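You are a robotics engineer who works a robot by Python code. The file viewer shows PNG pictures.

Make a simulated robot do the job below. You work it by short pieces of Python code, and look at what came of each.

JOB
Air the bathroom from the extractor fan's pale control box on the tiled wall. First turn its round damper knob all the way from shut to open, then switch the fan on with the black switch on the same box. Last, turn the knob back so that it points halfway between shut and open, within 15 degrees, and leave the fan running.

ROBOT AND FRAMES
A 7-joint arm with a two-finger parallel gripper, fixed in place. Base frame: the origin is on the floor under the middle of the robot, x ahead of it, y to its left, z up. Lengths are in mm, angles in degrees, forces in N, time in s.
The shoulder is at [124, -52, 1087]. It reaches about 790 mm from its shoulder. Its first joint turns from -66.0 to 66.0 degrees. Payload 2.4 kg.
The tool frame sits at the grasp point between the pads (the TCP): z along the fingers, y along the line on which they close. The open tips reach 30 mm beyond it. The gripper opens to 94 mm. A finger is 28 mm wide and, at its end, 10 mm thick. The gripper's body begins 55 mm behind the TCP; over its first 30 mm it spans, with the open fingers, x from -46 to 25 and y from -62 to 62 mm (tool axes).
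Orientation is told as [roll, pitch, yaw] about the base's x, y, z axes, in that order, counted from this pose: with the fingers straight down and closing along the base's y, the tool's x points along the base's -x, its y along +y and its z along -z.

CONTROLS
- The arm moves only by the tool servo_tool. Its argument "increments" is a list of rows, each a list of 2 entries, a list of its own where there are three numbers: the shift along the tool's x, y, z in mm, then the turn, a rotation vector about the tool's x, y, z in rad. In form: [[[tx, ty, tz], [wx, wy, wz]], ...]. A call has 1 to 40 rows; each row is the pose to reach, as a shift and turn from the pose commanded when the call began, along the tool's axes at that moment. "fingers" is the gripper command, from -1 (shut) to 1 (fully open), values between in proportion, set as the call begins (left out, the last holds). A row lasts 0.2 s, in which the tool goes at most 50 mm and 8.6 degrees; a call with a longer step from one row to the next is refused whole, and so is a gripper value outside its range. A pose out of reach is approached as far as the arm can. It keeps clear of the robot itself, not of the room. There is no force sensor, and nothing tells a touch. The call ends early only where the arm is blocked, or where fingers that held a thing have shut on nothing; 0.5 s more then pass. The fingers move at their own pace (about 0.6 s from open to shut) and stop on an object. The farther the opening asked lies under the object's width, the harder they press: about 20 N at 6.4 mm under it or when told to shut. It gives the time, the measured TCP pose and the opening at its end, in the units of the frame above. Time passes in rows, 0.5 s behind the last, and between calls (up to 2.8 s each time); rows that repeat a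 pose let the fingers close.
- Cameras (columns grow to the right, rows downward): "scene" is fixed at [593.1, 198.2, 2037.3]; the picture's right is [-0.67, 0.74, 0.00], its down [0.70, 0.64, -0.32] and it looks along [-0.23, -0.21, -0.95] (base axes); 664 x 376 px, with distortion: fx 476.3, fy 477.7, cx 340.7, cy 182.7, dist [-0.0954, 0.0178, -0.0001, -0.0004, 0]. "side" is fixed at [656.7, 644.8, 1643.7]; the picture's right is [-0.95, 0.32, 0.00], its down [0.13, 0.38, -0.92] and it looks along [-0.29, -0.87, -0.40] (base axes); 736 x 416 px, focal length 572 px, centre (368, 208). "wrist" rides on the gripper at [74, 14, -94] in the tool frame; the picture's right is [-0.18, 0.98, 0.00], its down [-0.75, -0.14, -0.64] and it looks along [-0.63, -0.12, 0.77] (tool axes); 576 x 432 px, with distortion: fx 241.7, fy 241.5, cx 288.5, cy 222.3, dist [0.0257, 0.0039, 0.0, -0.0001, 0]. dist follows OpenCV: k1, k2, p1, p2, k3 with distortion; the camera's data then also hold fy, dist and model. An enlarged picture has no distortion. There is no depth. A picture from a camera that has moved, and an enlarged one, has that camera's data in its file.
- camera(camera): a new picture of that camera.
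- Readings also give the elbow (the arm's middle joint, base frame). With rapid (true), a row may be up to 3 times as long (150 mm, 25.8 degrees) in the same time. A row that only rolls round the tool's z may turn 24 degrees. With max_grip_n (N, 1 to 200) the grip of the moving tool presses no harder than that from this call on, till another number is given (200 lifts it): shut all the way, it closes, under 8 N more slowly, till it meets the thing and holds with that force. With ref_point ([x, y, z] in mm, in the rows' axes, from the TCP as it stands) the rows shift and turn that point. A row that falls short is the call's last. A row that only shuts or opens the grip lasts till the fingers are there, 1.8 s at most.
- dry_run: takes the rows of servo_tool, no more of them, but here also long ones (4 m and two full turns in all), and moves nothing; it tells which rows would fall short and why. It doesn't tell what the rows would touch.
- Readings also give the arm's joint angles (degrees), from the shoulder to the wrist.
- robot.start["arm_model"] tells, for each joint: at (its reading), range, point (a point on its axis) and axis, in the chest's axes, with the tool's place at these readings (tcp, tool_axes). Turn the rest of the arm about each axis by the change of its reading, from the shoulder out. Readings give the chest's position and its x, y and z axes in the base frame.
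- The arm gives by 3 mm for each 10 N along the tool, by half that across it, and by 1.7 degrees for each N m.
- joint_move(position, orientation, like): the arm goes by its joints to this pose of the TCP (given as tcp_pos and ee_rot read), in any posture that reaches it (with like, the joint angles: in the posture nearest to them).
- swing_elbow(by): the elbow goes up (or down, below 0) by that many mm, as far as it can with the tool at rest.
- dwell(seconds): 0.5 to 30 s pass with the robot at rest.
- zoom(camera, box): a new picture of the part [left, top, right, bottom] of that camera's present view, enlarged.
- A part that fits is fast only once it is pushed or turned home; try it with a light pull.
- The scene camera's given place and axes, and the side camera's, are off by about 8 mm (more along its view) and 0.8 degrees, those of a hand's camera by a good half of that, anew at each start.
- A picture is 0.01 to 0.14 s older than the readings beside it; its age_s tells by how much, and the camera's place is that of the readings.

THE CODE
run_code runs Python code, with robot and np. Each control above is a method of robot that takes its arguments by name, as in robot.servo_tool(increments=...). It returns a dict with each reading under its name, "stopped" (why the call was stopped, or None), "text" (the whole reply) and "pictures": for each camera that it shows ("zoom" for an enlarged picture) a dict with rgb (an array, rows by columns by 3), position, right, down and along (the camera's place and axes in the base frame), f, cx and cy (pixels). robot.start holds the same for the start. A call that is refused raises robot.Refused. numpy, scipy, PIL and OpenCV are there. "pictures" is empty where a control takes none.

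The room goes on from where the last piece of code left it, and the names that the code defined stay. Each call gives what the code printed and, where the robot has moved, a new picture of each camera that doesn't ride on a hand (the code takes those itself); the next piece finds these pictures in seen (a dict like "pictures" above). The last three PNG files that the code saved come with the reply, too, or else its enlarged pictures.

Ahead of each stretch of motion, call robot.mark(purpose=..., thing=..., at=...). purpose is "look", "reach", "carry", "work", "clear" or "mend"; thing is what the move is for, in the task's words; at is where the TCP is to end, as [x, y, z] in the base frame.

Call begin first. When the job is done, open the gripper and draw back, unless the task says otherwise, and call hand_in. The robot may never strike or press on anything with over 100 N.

Request:
begin()

```text
The code runs in /workdir/runs/start0.
time_s: 0.0
tcp_pos: [412.2, -53.5, 1284.2]
ee_rot: [0.0, 0.0, 0.1]
width: 93.8
joint angles: [22.8, -22.5, 0.4, 79.8, 0.0, 99.8, -0.3]
elbow: [151.2, -52.5, 1409.1]
chest position: [0.3, 2.1, 1121.1]
chest axes: [[1.0, 0.0, 0.0], [0.0, 1.0, 0.0], [0.0, 0.0, 1.0]]
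at 0 s; pictures: scene, side
```

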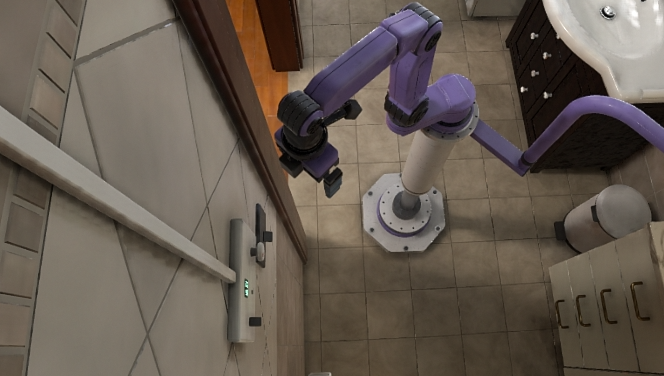

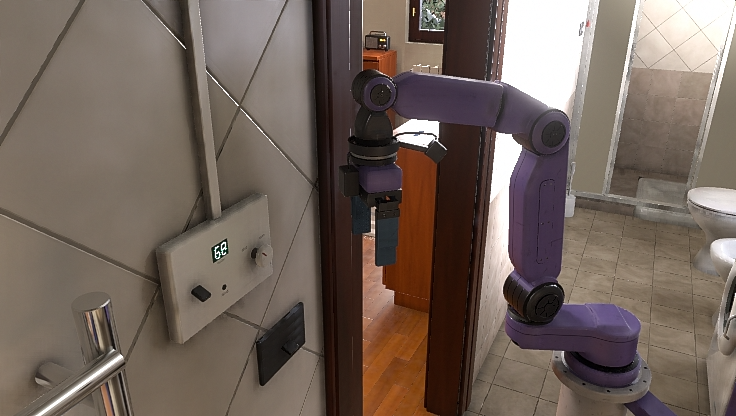

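```python
print(robot.start.keys())
print(robot.start['arm_model'])
from PIL import Image
z1=robot.zoom(camera="side",box=[140,180,320,360])
z2=robot.zoom(camera="scene",box=[190,190,330,360])
w=robot.camera(camera="wrist")
for n,z in (('a',z1['pictures']['zoom']),('b',z2['pictures']['zoom']),('c',w['pictures']['wrist'])):
    Image.fromarray(z['rgb']).save(n+'.png'); print({k:v for k,v in z.items() if k!='rgb'}, z['rgb'].shape)
```

```text
dict_keys(['stopped', 'text', 'time_s', 'tcp_pos', 'ee_rot', 'width', 'joint angles', 'elbow', 'chest position', 'chest axes', 'pictures', 'arm_model'])
{'at': [22.8, -22.51, 0.37, 79.8, -0.01, 99.83, -0.3], 'range': [[-64.0, 64.0], [-129.0, 129.0], [-84.0, 118.0], [2.0, 147.0], [-164.0, 164.0], [-115.0, 115.0], [-172.0, 172.0]], 'point': [[0.0, 0.0, -113.0], [123.5, -51.9, -33.0], [123.5, -51.9, 0.0], [151.9, -52.1, 291.0], [232.2, -52.5, 331.8], [412.3, -53.4, 363.0], [412.3, -53.4, 300.0]], 'axis': [[0.0, 0.0, -1.0], [0.0, 0.0, -1.0], [0.0051, 1.0, 0.0], [0.0051, 1.0, 0.0], [0.9853, -0.005, 0.1707], [0.0051, 1.0, -0.0001], [0.0, -0.0001, -1.0]], 'slides': [False, False, False, False, False, False, False], 'tcp': [412.3, -53.4, 165.0], 'tool_axes': [[-1.0, -0.0001, 0.0], [-0.0001, 1.0, -0.0001], [0.0, -0.0001, -1.0]]}
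{'position': array([ 656.7,  644.8, 1643.7]), 'right': array([-0.9476,  0.3196,  0.    ]), 'down': array([ 0.1283,  0.3804, -0.9159]), 'along': array([-0.2927, -0.8678, -0.4015]), 'f': 1320.7, 'cx': 686.9, 'cy': 64.7, 'age_s': 0.124} (416, 736, 3)
{'position': array([ 593.1,  198.2, 2037.3]), 'right': array([-0.6745,  0.7383,  0.    ]), 'down': array([ 0.7005,  0.6399, -0.316 ]), 'along': array([-0.2333, -0.2131, -0.9488]), 'f': 1033.5, 'cx': 510.7, 'cy': -15.8, 'age_s': 0.124} (377, 664, 3)
{'position': array([ 337.6,  -39.4, 1379.2]), 'right': array([ 0.1844,  0.9828, -0.0016]), 'down': array([ 0.7535, -0.1403,  0.6423]), 'along': array([ 0.6311, -0.1197, -0.7664]), 'f': 241.7, 'cx': 288.5, 'cy': 222.3, 'fy': 241.5, 'dist': array([ 0.0257,  0.0039,  0.    , -0.0001,  0.    ]), 'model': 'radial', 'age_s': 0.03} (432, 576, 3)
at 0 s; pictures: a.png, b.png, c.png
```

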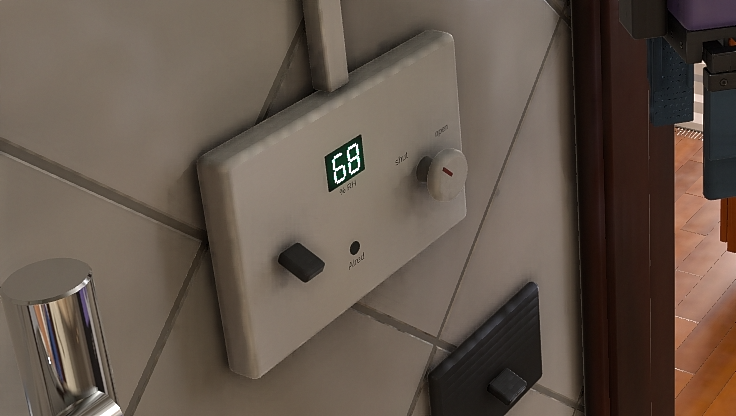

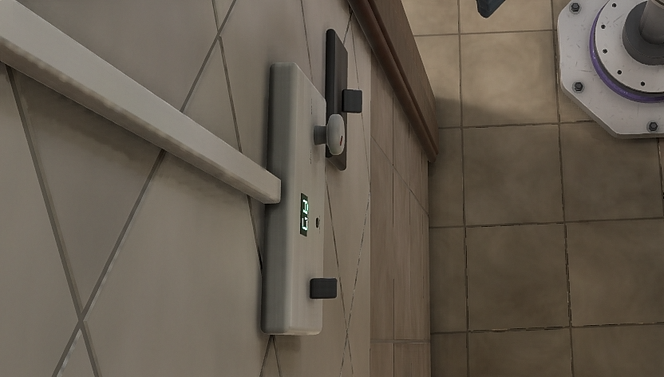

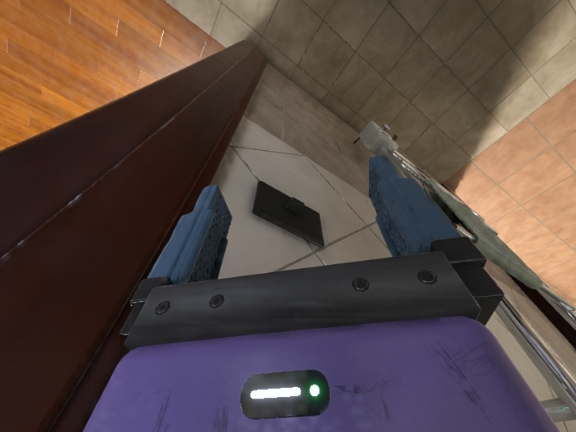

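```python
def Z(cam,box,name):
    z=robot.zoom(camera=cam,box=box)['pictures']['zoom']
    Image.fromarray(z['rgb']).save(name+'.png'); print(name,{k:v for k,v in z.items() if k!='rgb'}, z['rgb'].shape)
    return z
A1=z1['pictures']['zoom'];B1=z2['pictures']['zoom']
A2=Z('side',[226,222,290,284],'a')
A3=Z('side',[175,265,240,325],'b')
B2=Z('scene',[230,220,290,282],'c')
```

```text
a {'position': array([ 656.7,  644.8, 1643.7]), 'right': array([-0.9476,  0.3196,  0.    ]), 'down': array([ 0.1283,  0.3804, -0.9159]), 'along': array([-0.2927, -0.8678, -0.4015]), 'f': 3834.4, 'cx': 1106.1, 'cy': -93.9, 'age_s': 0.124} (416, 736, 3)
b {'position': array([ 656.7,  644.8, 1643.7]), 'right': array([-0.9476,  0.3196,  0.    ]), 'down': array([ 0.1283,  0.3804, -0.9159]), 'along': array([-0.2927, -0.8678, -0.4015]), 'f': 3962.2, 'cx': 1480.8, 'cy': -395.2, 'age_s': 0.124} (416, 736, 3)
c {'position': array([ 593.1,  198.2, 2037.3]), 'right': array([-0.6745,  0.7383,  0.    ]), 'down': array([ 0.7005,  0.6399, -0.316 ]), 'along': array([-0.2333, -0.2131, -0.9488]), 'f': 2862.6, 'cx': 820.2, 'cy': -223.9, 'age_s': 0.124} (377, 664, 3)
at 0 s; pictures: a.png, b.png, c.png
```

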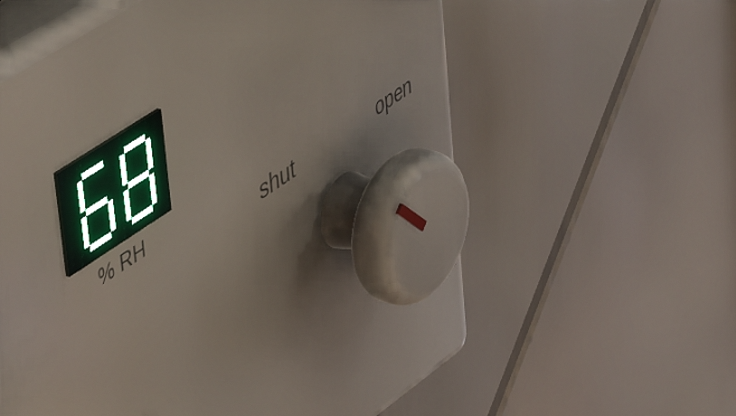

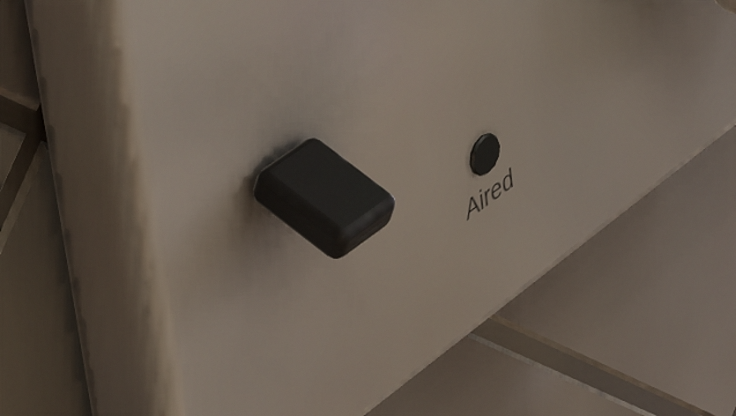

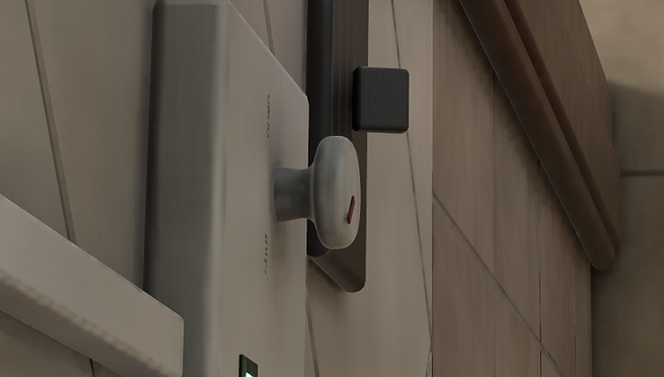

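```python
B3=Z('scene',[225,280,285,345],'c')
def ray(c,u,v):
    d=c['along']+c['right']*(u-c['cx'])/c['f']+c['down']*(v-c['cy'])/c.get('fy',c['f'])
    return np.array(c['position'],float),d/np.linalg.norm(d)
def tri(*obs):
    A=np.zeros((3,3));b=np.zeros(3);rs=[]
    for c,u,v in obs:
        p,d=ray(c,u,v);M=np.eye(3)-np.outer(d,d);A+=M;b+=M@p;rs.append((p,M))
    x=np.linalg.solve(A,b)
    return x,[float(np.linalg.norm(M@(x-p))) for p,M in rs]
np.set_printoptions(precision=2,suppress=True)
print('pointer inner',tri((A2,424,226),(B2,353,198)))
print('pointer outer',tri((A2,399,208),(B2,349,222)))
print('lamp',tri((A1,355,248),(B1,318,223)))
print('toggle tip',tri((A1,315,272),(B1,336,288)))
print('disp TL',tri((A1,324,157),(B1,300,236)))
print('disp TR',tri((A1,362,134),(B1,301,193)))
print('disp BR',tri((A1,365,169),(B1,309,196)))
print('disp BL',tri((A1,329,193),(B1,307,237)))
print('box BR',tri((A1,466,215),(B1,326,99)))
print('box BL',tri((A1,256,379),(B1,322,333)))
print('box TR',tri((A1,452,36),(B1,296,65)))
print('box TL',tri((A1,217,165),(B1,288,333)))
print('toggle2',tri((A1,516,392),(B1,361,101)))
```

```text
c {'position': array([ 593.1,  198.2, 2037.3]), 'right': array([-0.6745,  0.7383,  0.    ]), 'down': array([ 0.7005,  0.6399, -0.316 ]), 'along': array([-0.2333, -0.2131, -0.9488]), 'f': 2679.5, 'cx': 820.0, 'cy': -548.9, 'age_s': 0.124} (377, 664, 3)
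pointer inner (array([ 578.17,   23.72, 1311.31]), [0.3640124727752872, 0.36401247277541376])
pointer outer (array([ 583.14,   29.06, 1318.55]), [0.4882451219687342, 0.48824512196876746])
lamp (array([ 632.49,   50.37, 1292.76]), [0.19198700934379181, 0.19198700934348553])
toggle tip (array([ 653.43,   93.49, 1309.01]), [0.24069904814624377, 0.24069904814603982])
disp TL (array([ 642.61,   59.15, 1350.32]), [0.6355347220841036, 0.6355347220839487])
disp TR (array([ 622.94,   39.76, 1350.19]), [0.7542925441680931, 0.7542925441681668])
disp BR (array([ 622.47,   40.67, 1331.06]), [0.18084687668345006, 0.1808468766832977])
disp BL (array([ 641.86,   59.01, 1330.55]), [0.13199732680873574, 0.13199732680883985])
box BR (array([ 566.  ,  -17.73, 1262.03]), [0.4406935027761558, 0.4406935027758722])
box BL (array([ 685.78,  101.26, 1261.77]), [0.09969835167312714, 0.09969835167289993])
box TR (array([ 566.71,  -17.82, 1372.67]), [0.17106524571986687, 0.17106524571996082])
box TL (array([ 687.04,  100.03, 1374.22]), [0.66325871184857, 0.6632587118482927])
toggle2 (array([ 541.19,  -32.35, 1121.39]), [0.5945775575060259, 0.5945775575061519])
at 0 s; pictures: c.png
```

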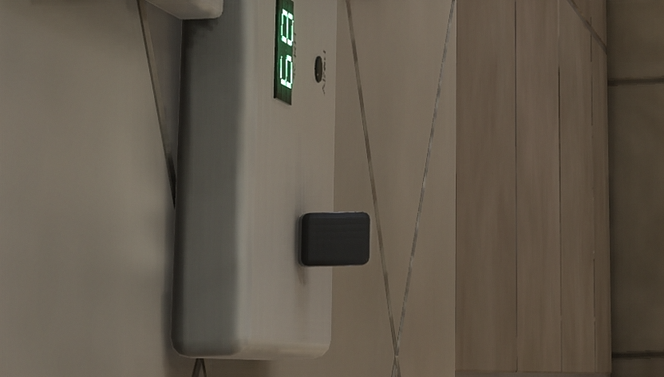

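```python
P=np.array([[632.49,50.37,1292.76],[642.61,59.15,1350.32],[622.94,39.76,1350.19],[622.47,40.67,1331.06],[641.86,59.01,1330.55],[566,-17.73,1262.03],[685.78,101.26,1261.77],[566.71,-17.82,1372.67],[687.04,100.03,1374.22]])
c0=P.mean(0);u,s,vt=np.linalg.svd((P-c0)[:,:2]);t=vt[0]*np.sign(vt[0][0]);print(np.degrees(np.arctan2(t[1],t[0])))
Rr=np.array([-t[0],-t[1],0]); Up=np.array([0,0,1.]); N=np.cross(Rr,Up); print(Rr,N,(P-c0)@N)
def F(p): return np.array([(p-c0)@Rr,(p-c0)@Up,(p-c0)@N])
def onpl(c,u,v,h=0):
    p,d=ray(c,u,v);s=(h-(p-c0)@N)/(d@N);return p+s*d
for n,o in dict(shut=((A2,278,179),(B2,266,254)),open=((A2,393,97),(B2,268,116)),pin=((A2,424,226),(B2,353,198)),pout=((A2,399,208),(B2,349,222)),head=((A2,410,226),(B2,336,192)),
  tbr=((A3,310,139),(B3,303,214)),tbl=((A3,262,176),(B3,302,264)),ttr=((A3,391,197),(B3,366,213)),ttl=((A3,340,231),(B3,365,264)),lamp=((A3,486,154),(B3,320,69))).items():
    x,e=tri(*o);print(n,x,F(x),np.round(e,2))
import cv2
def rect(c,h,ctr,half,sc=8):
    xs=np.arange(-half,half,1/sc);X,Y=np.meshgrid(xs,-xs)
    Pw=c0+(X[...,None]+ctr[0])*Rr+(Y[...,None]+ctr[1])*Up+h*N-c['position']
    z=Pw@c['along'];x=Pw@c['right']/z;y=Pw@c['down']/z
    if 'dist' in c:
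        r2=x*x+y*y;k=1+c['dist'][0]*r2+c['dist'][1]*r2*r2;x=x*k;y=y*k
    return cv2.remap(c['rgb'],(x*c['f']+c['cx']).astype('f4'),(y*c.get('fy',c['f'])+c['cy']).astype('f4'),cv2.INTER_CUBIC)
Image.fromarray(rect(A1,0,(0,0),100,4)).save('a.png')
```

```text
44.66618637532468
[-0.71 -0.7   0.  ] [-0.7   0.71  0.  ] [ 1.14  0.27  0.31  1.28  0.7  -0.55 -0.13 -1.12 -1.89]
shut [ 602.9    20.65 1323.55] [36.99 -1.51  0.8 ] [0.34 0.34]
open [ 578.37   -3.79 1324.46] [71.61 -0.6   0.66] [0.27 0.27]
pin [ 578.17   23.72 1311.31] [ 52.41 -13.75  20.37] [0.36 0.36]
pout [ 583.14   29.06 1318.55] [45.13 -6.51 20.67] [0.49 0.49]
head [ 580.03   18.89 1309.16] [ 54.49 -15.9   15.63] [0.31 0.31]
tbr [ 659.71   78.01 1317.08] [-43.75  -7.99   1.66] [0.15 0.15]
tbl [ 667.97   86.77 1317.07] [-55.77  -7.99   2.08] [0.69 0.69]
ttr [ 648.95   88.93 1310.77] [-43.77 -14.29  16.99] [0.22 0.22]
ttl [ 657.58   98.01 1311.8 ] [-56.28 -13.27  17.38] [0.63 0.63]
lamp [ 632.33   50.04 1292.67] [ -4.61 -32.39   1.02] [0.2 0.2]
at 0 s; pictures: a.png
```

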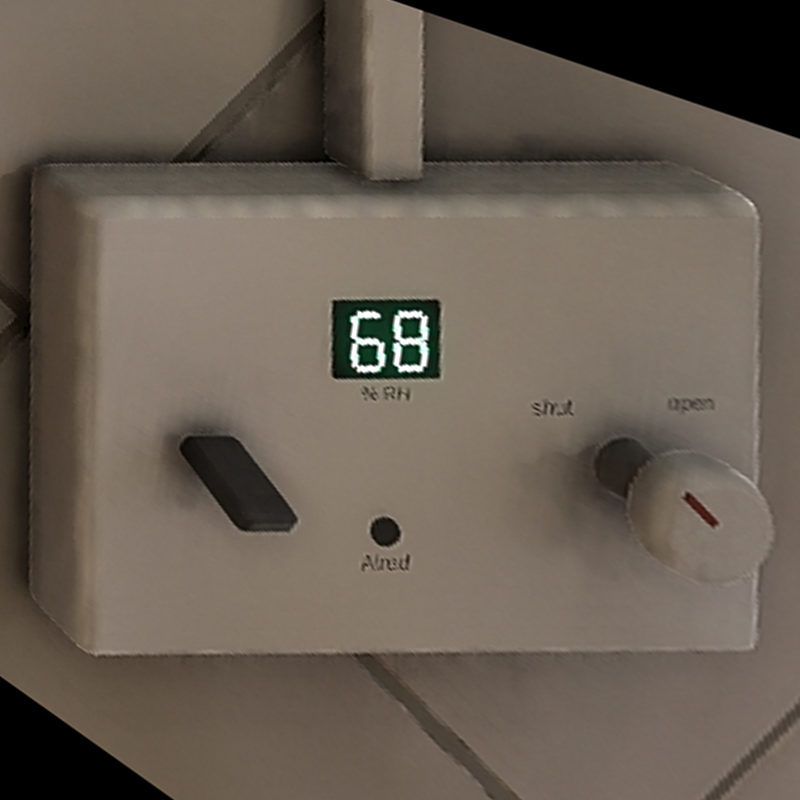

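```python
from scipy.spatial.transform import Rotation as Ro, Slerp
R0=np.diag([-1.,1,-1])
def pose(r): return np.array(r['tcp_pos'],float), Ro.from_euler('xyz',r['ee_rot'],degrees=True).as_matrix()@R0
def W(r,u,h): return c0+r*Rr+u*Up+h*N
def Rg(roll,tilt=0):
    z=-N;x=-Up;y=np.cross(z,x)
    return np.c_[x,y,z]@Ro.from_euler('y',tilt,degrees=True).as_matrix()@Ro.from_euler('z',roll,degrees=True).as_matrix()
cmd=pose(robot.start)
def rows_of(ps,base=None):
    p0,Rb=base or cmd
    return [[(Rb.T@(p-p0)).tolist(),Ro.from_matrix(Rb.T@R).as_rotvec().tolist()] for p,R in ps]
def ease(n): 
    s=np.arange(1,n+1)/n; return 0.5*s+0.5*(s*s*(3-2*s))
def seg(a,b,n,bow=np.zeros(3)):
    sl=Slerp([0,1],Ro.from_matrix([a[1],b[1]]))
    return [(a[0]+(b[0]-a[0])*s+4*s*(1-s)*bow,sl(min(s,1)).as_matrix()) for s in ease(n)]
def go(ps,**k):
    global cmd,last
    last=robot.servo_tool(increments=rows_of(ps),**k)
    cmd=ps[-1] if not last['stopped'] else pose(last)
    p,R=pose(last)
    print(last['text']);print('F',F(p),'err',p-ps[-1][0],'rot err(tool)',np.degrees(Ro.from_matrix(ps[-1][1].T@R).as_rotvec()))
    return last
g=(W(54.5,-16,80),Rg(-45))
print(g,np.degrees(Ro.from_matrix(cmd[1].T@g[1]).magnitude()))
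ps=seg(cmd,g,18,bow=25*N)
pts=np.array([[sx,sy,sz] for sx,sy,sz in [(14,57,30),(-14,57,30),(14,-57,30),(-14,-57,30),(25,62,-55),(-46,62,-55),(25,-62,-55),(-46,-62,-55),(95,14,-94),(-60,0,-100)]])
for p,R in ps: print(F(p), min(F(p+R@q)[2] for q in pts).round(1))
print(robot.dry_run(increments=rows_of(ps))['text'])
print(robot.dry_run(increments=rows_of(ps+[(W(54.5,-16,35),Rg(-45)),(W(54.5,-16,35),Rg(50)),(W(54.5,-16,70),Rg(50)),(W(-50,-40,38),Rg(0)),(W(-50,-10,38),Rg(0))]))['text'])
```

```text
(array([ 534.77,   64.66, 1309.06]), array([[-0.5 ,  0.5 ,  0.7 ],
       [-0.5 ,  0.5 , -0.71],
       [-0.71, -0.71,  0.  ]])) 90.00082114844892
[219.25 -40.06  85.17] 11.6
[212.36 -39.06  88.71] 19.0
[204.25 -37.87  92.46] 27.7
[195.08 -36.53  96.14] 37.4
[185.04 -35.07  99.51] 41.7
[174.3  -33.5  102.34] 43.9
[163.03 -31.85 104.46] 45.9
[151.41 -30.15 105.73] 47.7
[139.62 -28.43 106.06] 49.2
[127.83 -26.71 105.43] 50.5
[116.21 -25.01 103.88] 51.5
[104.94 -23.37 101.48] 52.1
[ 94.2  -21.8   98.38] 52.3
[ 84.16 -20.33  94.76] 52.3
[ 74.99 -18.99  90.84] 51.9
[ 66.88 -17.81  86.9 ] 51.4
[ 59.99 -16.8   83.19] 50.7
[ 54.5 -16.   80. ] 50.0
every row is in reach
every row is in reach
at 0 s; pictures: scene, side
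```

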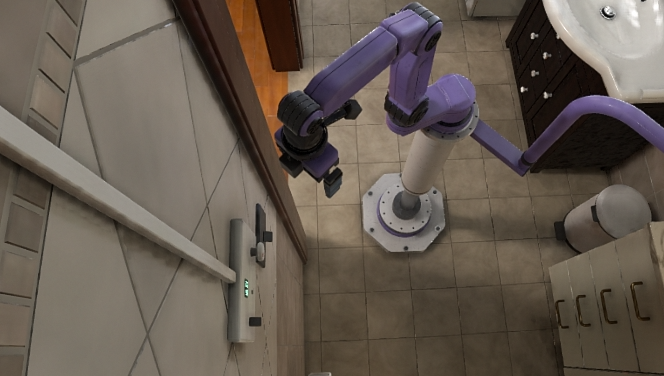

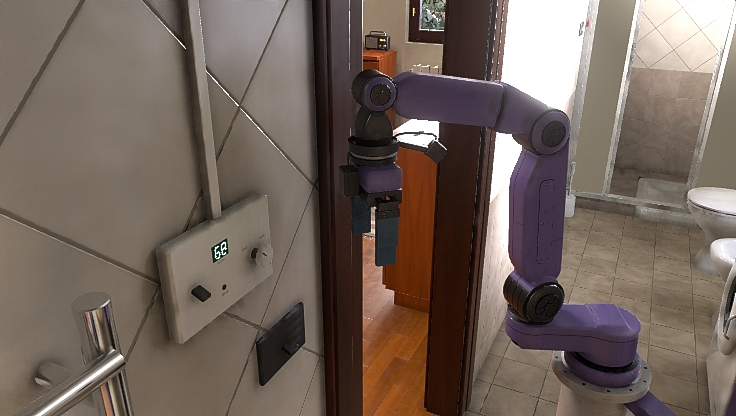

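```python
robot.mark(purpose="reach",thing="damper knob",at=g[0].tolist())
go(ps,fingers=0.1)
C1=robot.camera(camera='wrist')['pictures']['wrist'];Image.fromarray(C1['rgb']).resize((1152,864),Image.LANCZOS).save('a.png');print({k:v for k,v in C1.items() if k!='rgb'})
A4=Z('side',[220,210,380,340],'b')
B4=Z('scene',[225,205,345,295],'c')
```

```text
time_s: 4.0
tcp_pos: [535.2, 66.7, 1310.3]
ee_rot: [-89.7, -45.0, 44.6]
width: 51.7
joint angles: [-6.3, -29.7, 8.8, 106.9, -93.7, 82.0, 71.0]
elbow: [190.1, 56.0, 1402.3]
joints allow a turn about the tool's z of: [100.0, -240.0]
chest position: [0.3, 2.1, 1121.1]
chest axes: [[1.0, 0.0, 0.0], [0.0, 1.0, 0.0], [0.0, 0.0, 1.0]]
F [ 52.76 -14.76  81.14] err [0.43 2.04 1.24] rot err(tool) [-0.25  0.05  0.  ]
{'position': array([ 438.6,  101.7, 1249.4]), 'right': array([ 0.58,  0.58, -0.56]), 'down': array([-0.14,  0.76,  0.64]), 'along': array([ 0.8 , -0.29,  0.53]), 'f': 241.7, 'cx': 288.5, 'cy': 222.3, 'fy': 241.5, 'dist': array([ 0.03,  0.  ,  0.  , -0.  ,  0.  ]), 'model': 'radial', 'age_s': 0.049}
b {'position': array([ 656.7,  644.8, 1643.7]), 'right': array([-0.95,  0.32,  0.  ]), 'down': array([ 0.13,  0.38, -0.92]), 'along': array([-0.29, -0.87, -0.4 ]), 'f': 1828.7, 'cx': 585.6, 'cy': -6.4, 'age_s': 0.076} (416, 736, 3)
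c {'position': array([ 593.1,  198.2, 2037.3]), 'right': array([-0.67,  0.74,  0.  ]), 'down': array([ 0.7 ,  0.64, -0.32]), 'along': array([-0.23, -0.21, -0.95]), 'f': 1971.6, 'cx': 564.9, 'cy': -92.0, 'age_s': 0.076} (377, 664, 3)
at 4 s; pictures: scene, side, a.png, b.png, c.png
```

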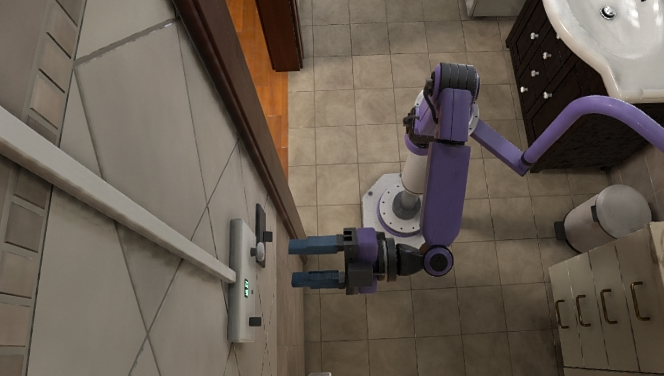

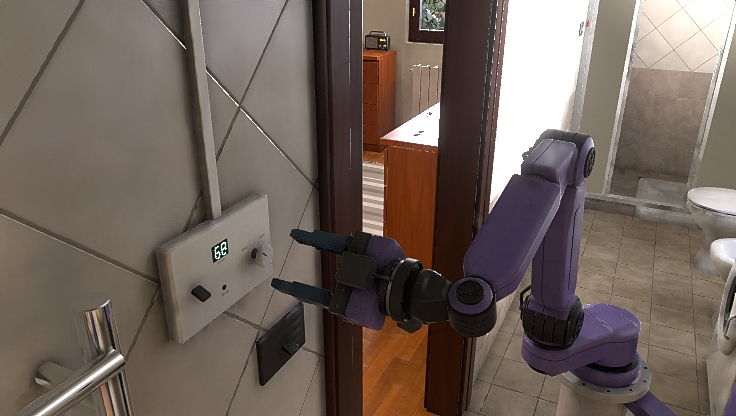

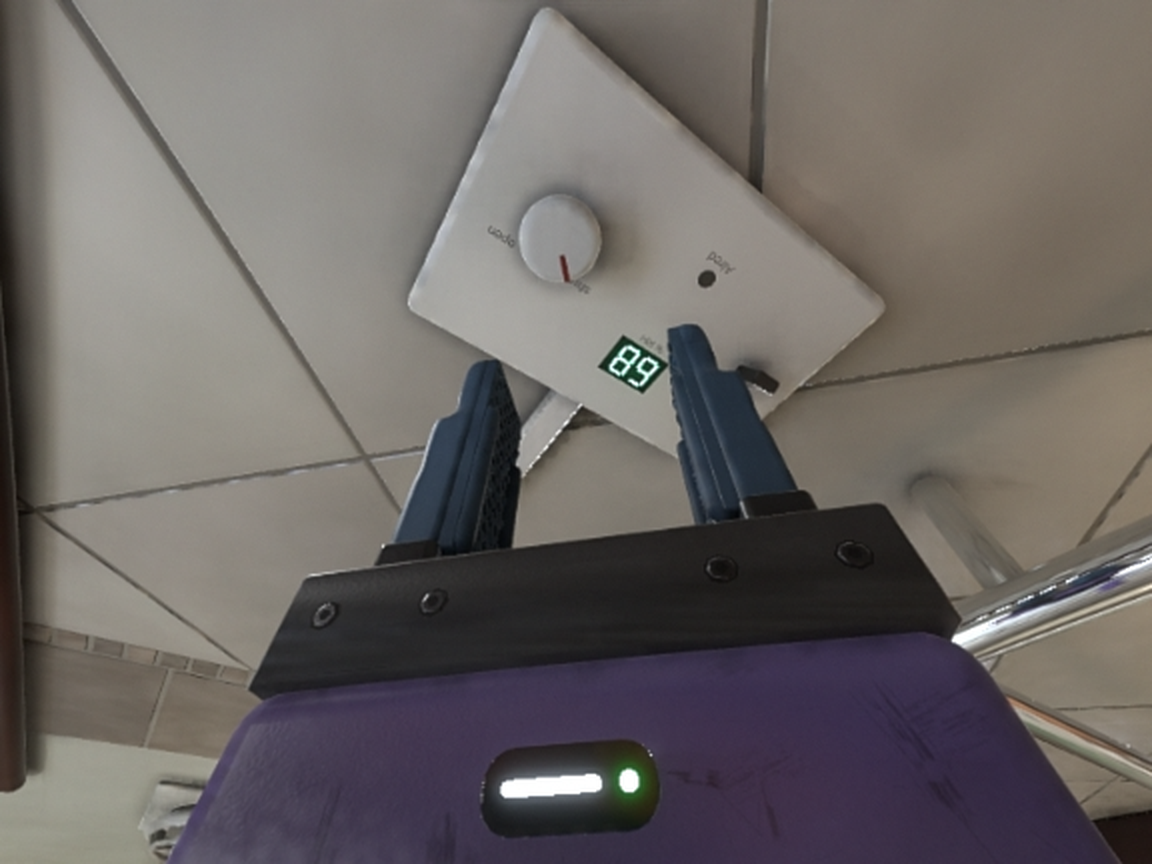

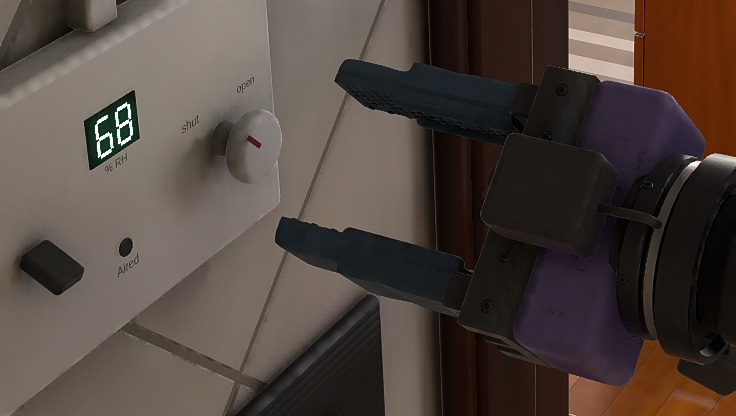

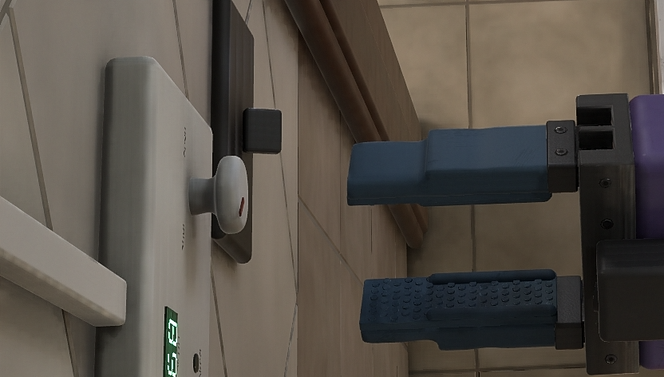

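```python
def proj(c,P):
    q=np.array(P)-c['position'];z=q@c['along'];x=q@c['right']/z;y=q@c['down']/z
    if 'dist' in c:
        r2=x*x+y*y;k=1+c['dist'][0]*r2+c['dist'][1]*r2*r2;x*=k;y*=k
    return np.array([x*c['f']+c['cx'],y*c.get('fy',c['f'])+c['cy']])
A5=Z('side',[245,222,340,300],'a')
B5=Z('scene',[250,230,350,295],'b')
C2=Z('wrist',[220,85,400,220],'c')
p,R=pose(last)
for nm,c in (('a',A5),('b',B5),('c',C2)):
    im=cv2.resize(c['rgb'],None,fx=2,fy=2,interpolation=cv2.INTER_CUBIC)
    im=(255*(im/255.)**0.65).astype('u1')
    for sy in(-1,1):
        for x in(-10,0,10):
            q=proj(c,p+R@np.array([x,sy*25.85,30]))*2;cv2.circle(im,(int(q[0]),int(q[1])),3,(255,255,0),-1)
    q=proj(c,W(54.5,-16,20.5))*2;cv2.circle(im,(int(q[0]),int(q[1])),3,(0,255,0),-1)
    Image.fromarray(im).save(nm+'.png')
```

```text
a {'position': array([ 656.7,  644.8, 1643.7]), 'right': array([-0.95,  0.32,  0.  ]), 'down': array([ 0.13,  0.38, -0.92]), 'along': array([-0.29, -0.87, -0.4 ]), 'f': 3047.9, 'cx': 770.7, 'cy': -74.7, 'age_s': 0.076} (416, 736, 3)
b {'position': array([ 593.1,  198.2, 2037.3]), 'right': array([-0.67,  0.74,  0.  ]), 'down': array([ 0.7 ,  0.64, -0.32]), 'along': array([-0.23, -0.21, -0.95]), 'f': 2729.4, 'cx': 567.1, 'cy': -270.6, 'age_s': 0.076} (377, 664, 3)
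c {'position': array([ 438.6,  101.7, 1249.4]), 'right': array([ 0.58,  0.58, -0.56]), 'down': array([-0.14,  0.76,  0.64]), 'along': array([ 0.8 , -0.29,  0.53]), 'f': 776.6, 'cx': 219.5, 'cy': 440.1, 'age_s': 0.049} (435, 576, 3)
at 4 s; pictures: a.png, b.png, c.png
```

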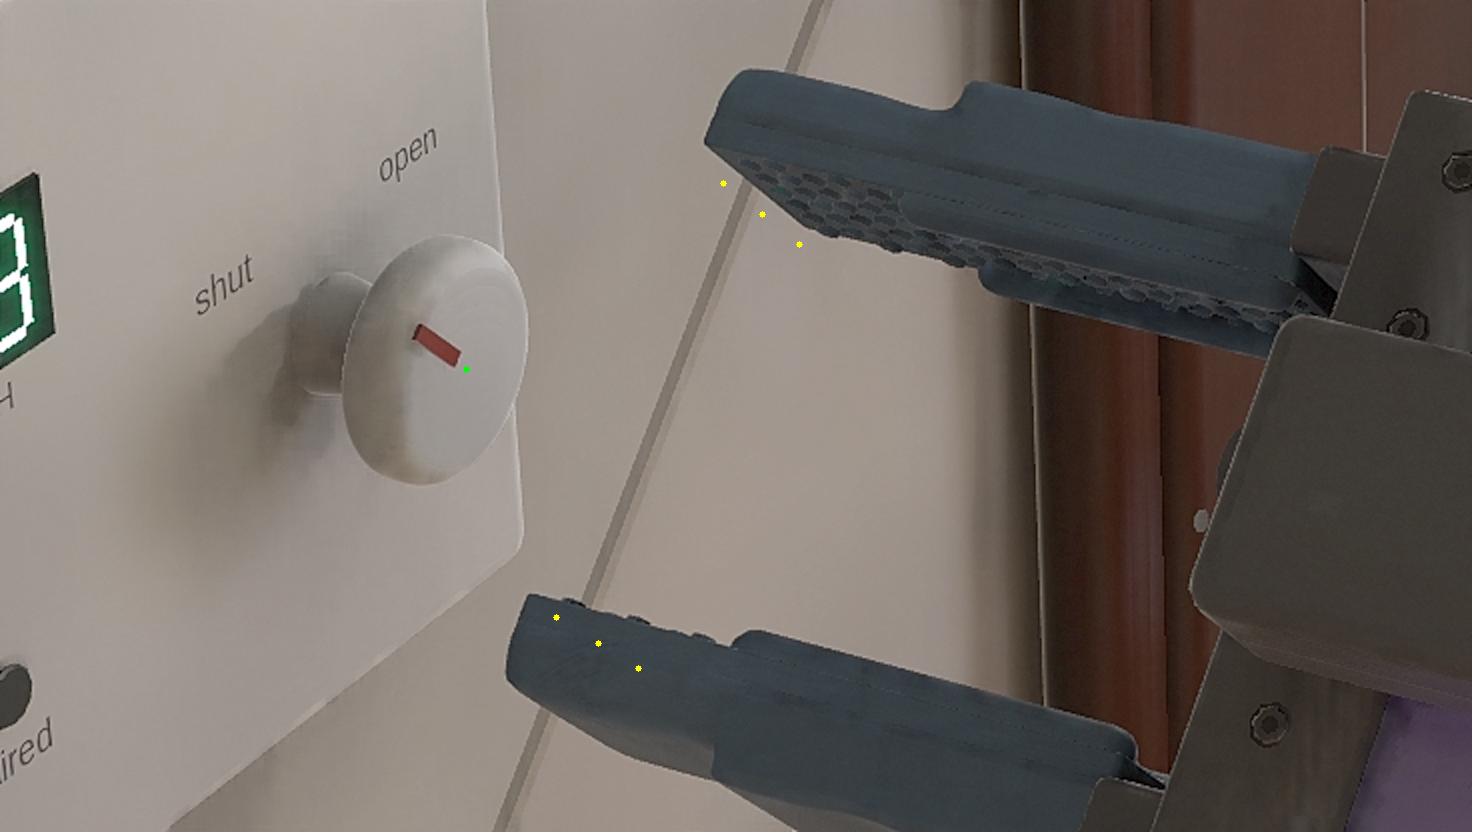

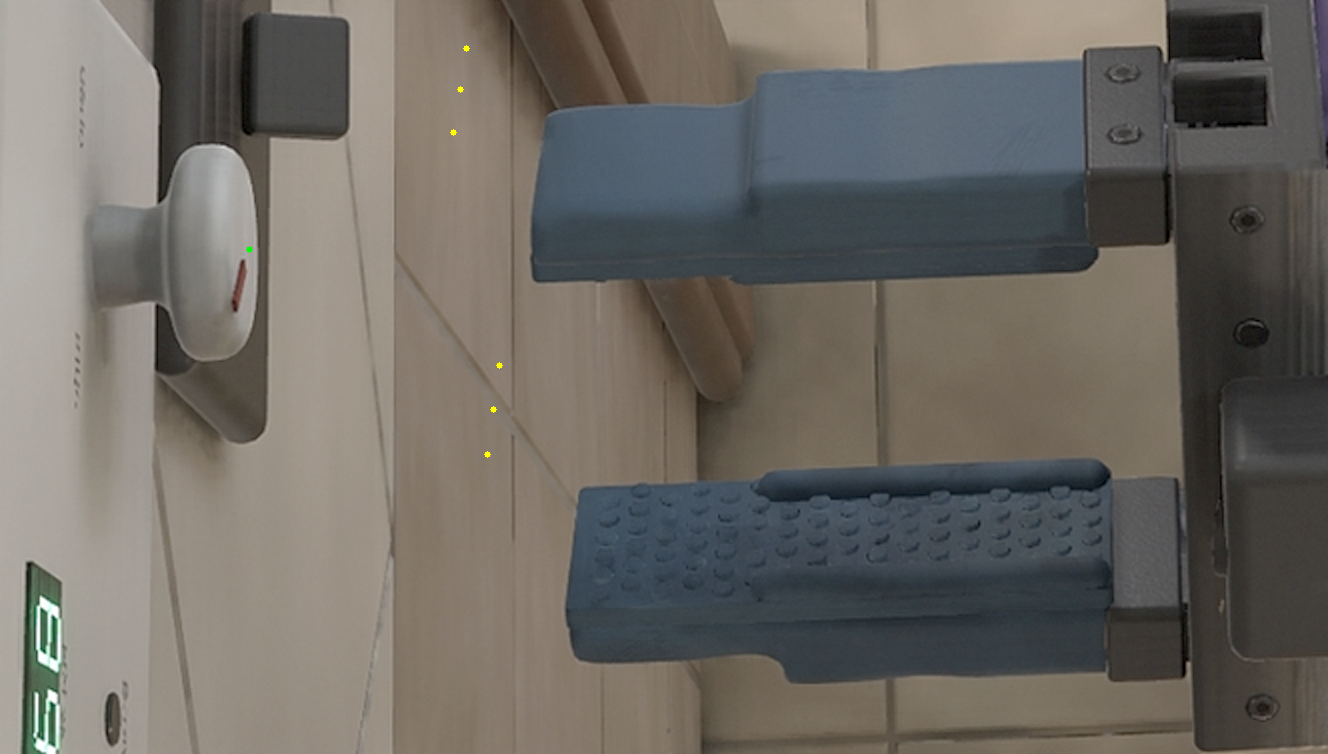

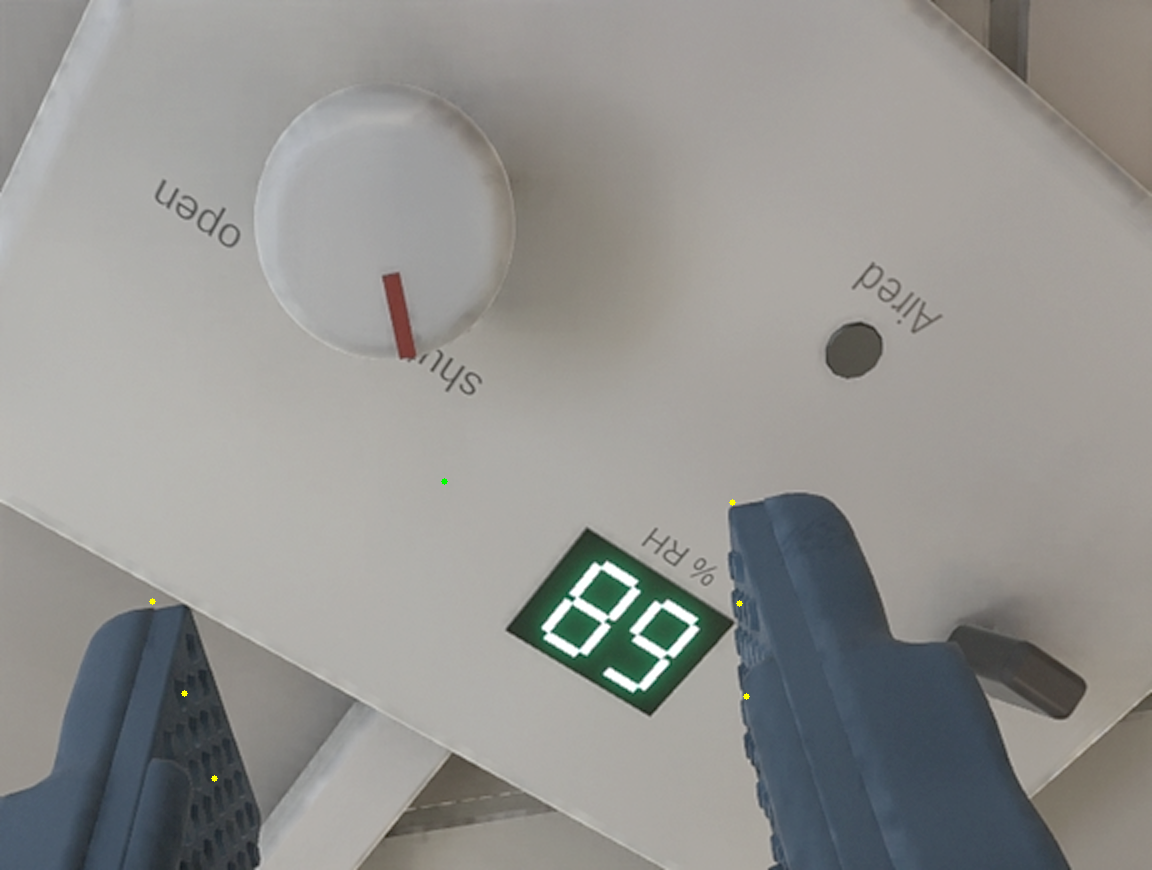

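```python
from scipy.optimize import least_squares
for o in (((A5,705/2,143/2),(B5,534/2,280/2)),((A5,528/2,595/2),(B5,567/2,603/2))):
    x,e=tri(*o);print('tip in tool',R.T@(x-p),e)
T1=(p.copy(),R.copy())
# observations: (camera id, picture, tool pose, point, u, v)
obs=[]
def add(cid,c,T,d,s=1):
    for k,(u,v) in d.items(): obs.append((cid,c,T,k,u/s,v/s))
add(0,A5,T1,{'t-,-':(705,143),'t+,-':(812,230),'t-,+':(528,595),'pin':(459,359),'pout':(419,333),'head':(435,360),'open':(408,155),'shut':(224,287)},2)
add(1,B5,T1,{'t-,-':(534,280),'t-,+':(567,603),'t+,+':(581,490),'pin':(245,265),'pout':(238,306),'head':(211,252),'open':(81,107),'shut':(77,370),'dTR':(28,561),'dBR':(61,579),'lamp':(114,719)},2)
add(2,C2,T1,{'t+,-':(187,605),'t+,+':(729,508),'pin':(391,274),'pout':(407,358),'head':(384.5,221),'open':(198,213),'lamp':(854,350),'dBR':(587,528),'dTR':(506,630),'dTL':(650,716),'dBL':(735,621)},2)
add(0,A2,T1,{'dTR':(161,108),'dBR':(172,208),'dTL':(55,173),'dBL':(68,277)})
add(0,A3,T1,{'lamp':(486,154)})
add(1,B3,T1,{'dTL':(274,97),'dBL':(292,105)})
names=sorted({o[3] for o in obs if not o[3].startswith('t')})
def camadj(cid,c,T,x):
    d=x[cid*6:cid*6+3];w=np.radians(x[cid*6+3:cid*6+6])
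    if cid==2: d=T[1]@d;w=T[1]@w
    Q=Ro.from_rotvec(w).as_matrix();c2=dict(c);c2['position']=c['position']+d
    for k in('right','down','along'):c2[k]=Q@c[k]
    return c2
def pt(k,T,x):
    if k[0]=='t': return T[0]+T[1]@np.array([x[18]*(1 if k[1]=='+' else -1),x[19]*(1 if k[3]=='+' else -1),x[20]])
    i=names.index(k);return x[21+3*i:24+3*i]
def res(x):
    r=[]
    for cid,c,T,k,u,v in obs: r+=list((proj(camadj(cid,c,T,x),pt(k,T,x))-[u,v])/1.5)
    for cid,s in((0,1),(1,1),(2,.55)): r+=list(x[cid*6:cid*6+3]/(6*s))+list(x[cid*6+3:cid*6+6]/(.6*s))
    r+=[(x[18]-13)/1.5,(x[19]-25.85)/1,(x[20]-30)/.7]
    r+=[(pt('dTR',0,x)[2]-pt('dTL',0,x)[2])/.3]
    return np.array(r)
x0=np.r_[np.zeros(18),13,25.85,30,np.tile(W(30,0,5),len(names))]
sol=least_squares(res,x0);X=sol.x;print(sol.cost,X[:18].reshape(3,6),X[18:21])
cov=np.linalg.inv(sol.jac.T@sol.jac);sd=np.sqrt(np.diag(cov))
for i,k in enumerate(names):print(k,pt(k,0,X),F(pt(k,0,X)),sd[21+3*i:24+3*i])
print(np.abs(sol.fun).max())
```

```text
tip in tool [-38.51 -22.49  17.16] [0.7672855702594106, 0.7672855702593997]
tip in tool [-38.06  28.88  17.35] [0.44505773039687657, 0.44505773039707797]
19.170623762108928 [[ -1.16 -10.36  -9.51  -0.03   0.37   0.09]
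 [ -1.74  -5.35   4.69  -1.09   0.3    0.29]
 [  8.7   -0.45  -9.08  -0.15   0.04   0.28]] [13.27 26.2  30.28]
dBL [ 638.75   34.92 1314.56] [  1.46 -10.51 -14.25] [0.75 0.69 0.49]
dBR [ 619.46   15.67 1314.89] [ 28.71 -10.17 -14.38] [0.69 0.69 0.45]
dTL [ 639.01   34.68 1334.47] [  1.44   9.41 -14.6 ] [0.75 0.7  0.47]
dTR [ 619.71   15.66 1334.53] [ 28.54   9.46 -14.57] [0.69 0.69 0.46]
head [ 575.27   -7.36 1292.07] [ 76.33 -32.99   0.31] [0.64 0.71 0.42]
lamp [ 629.     25.25 1275.46] [ 15.19 -49.6  -14.28] [0.74 0.69 0.51]
open [ 573.79  -30.41 1308.01] [ 93.58 -17.05 -15.05] [0.67 0.8  0.46]
pin [ 573.35   -1.52 1294.98] [ 73.58 -30.08   5.81] [0.62 0.69 0.4 ]
pout [ 578.16    3.43 1301.82] [ 66.68 -23.24   5.95] [0.62 0.67 0.39]
shut [ 599.03   -5.04 1306.79] [ 57.8  -18.28 -14.75] [0.68 0.83 0.64]
2.750377266028195
at 4 s; pictures: none, as the robot has not moved
```

```python
c0_old=c0.copy()
a=np.radians(44.8);Rr=np.array([-np.cos(a),-np.sin(a),0]);N=np.cross(Rr,Up)
c0=pt('head',0,X)-15.2*N   # origin: knob axis on the face
for k in names:print(k,F(pt(k,0,X)))
cmd=pose(last)
g=(W(0,0,36),Rg(-45))
def bez(pts_,Ra,Rb,n):
    from math import comb
    sl=Slerp([0,1],Ro.from_matrix([Ra,Rb]));m=len(pts_)-1
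    return [(sum(comb(m,i)*s**i*(1-s)**(m-i)*q for i,q in enumerate(pts_)),sl(min(s,1)).as_matrix()) for s in ease(n)]
ps=bez([cmd[0],W(0,0,80),W(0,0,60),g[0]],cmd[1],g[1],9)
for q,_ in ps:print(F(q))
robot.mark(purpose="reach",thing="damper knob",at=g[0].tolist())
go(ps)
def look(sb=[205,205,320,305],cb=[220,210,320,290],wb=[200,130,400,280],gam=.7):
    out=[]
    for cam,b,nm in(('side',sb,'a'),('scene',cb,'b'),('wrist',wb,'c')):
        z=robot.zoom(camera=cam,box=b)['pictures']['zoom'];out.append(z)
        im=cv2.resize(z['rgb'],None,fx=2,fy=2,interpolation=cv2.INTER_CUBIC)
        Image.fromarray((255*(im/255.)**gam).astype('u1')).save(nm+'.png')
    return out
A6,B6,C6=look();T2=pose(last)
```

```text
dBL [-74.84  22.48   0.47]
dBR [-47.58  22.82   0.4 ]
dTL [-74.85  42.4    0.11]
dTR [-47.75  42.45   0.21]
head [-0.   0.  15.2]
lamp [-61.11 -16.61   0.47]
open [17.29 15.94 -0.12]
pin [-2.76  2.91 20.69]
pout [-9.66  9.75 20.81]
shut [-18.49  14.71   0.1 ]
[-18.94  14.53  92.43]
[-13.38  10.26  87.26]
[-8.28  6.35 80.72]
[-4.38  3.36 73.1 ]
[-1.9   1.46 64.78]
[-0.62  0.47 56.28]
[-0.13  0.1  48.18]
[-0.01  0.01 41.17]
[ 0.  0. 36.]
time_s: 6.2
tcp_pos: [561.5, 5.2, 1292.8]
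ee_rot: [-90.1, -45.1, 44.6]
width: 51.7
joint angles: [0.4, -27.6, 10.1, 109.6, -98.9, 75.0, 75.9]
elbow: [202.9, 34.4, 1399.9]
joints allow a turn about the tool's z of: [90.0, -250.0]
chest position: [0.3, 2.1, 1121.1]
chest axes: [[1.0, 0.0, 0.0], [0.0, 1.0, 0.0], [0.0, 0.0, 1.0]]
F [ 0.92  0.73 33.81] err [ 0.89 -2.2   0.73] rot err(tool) [0.24 0.14 0.1 ]
at 6 s; pictures: scene, side, a.png, b.png, c.png
```

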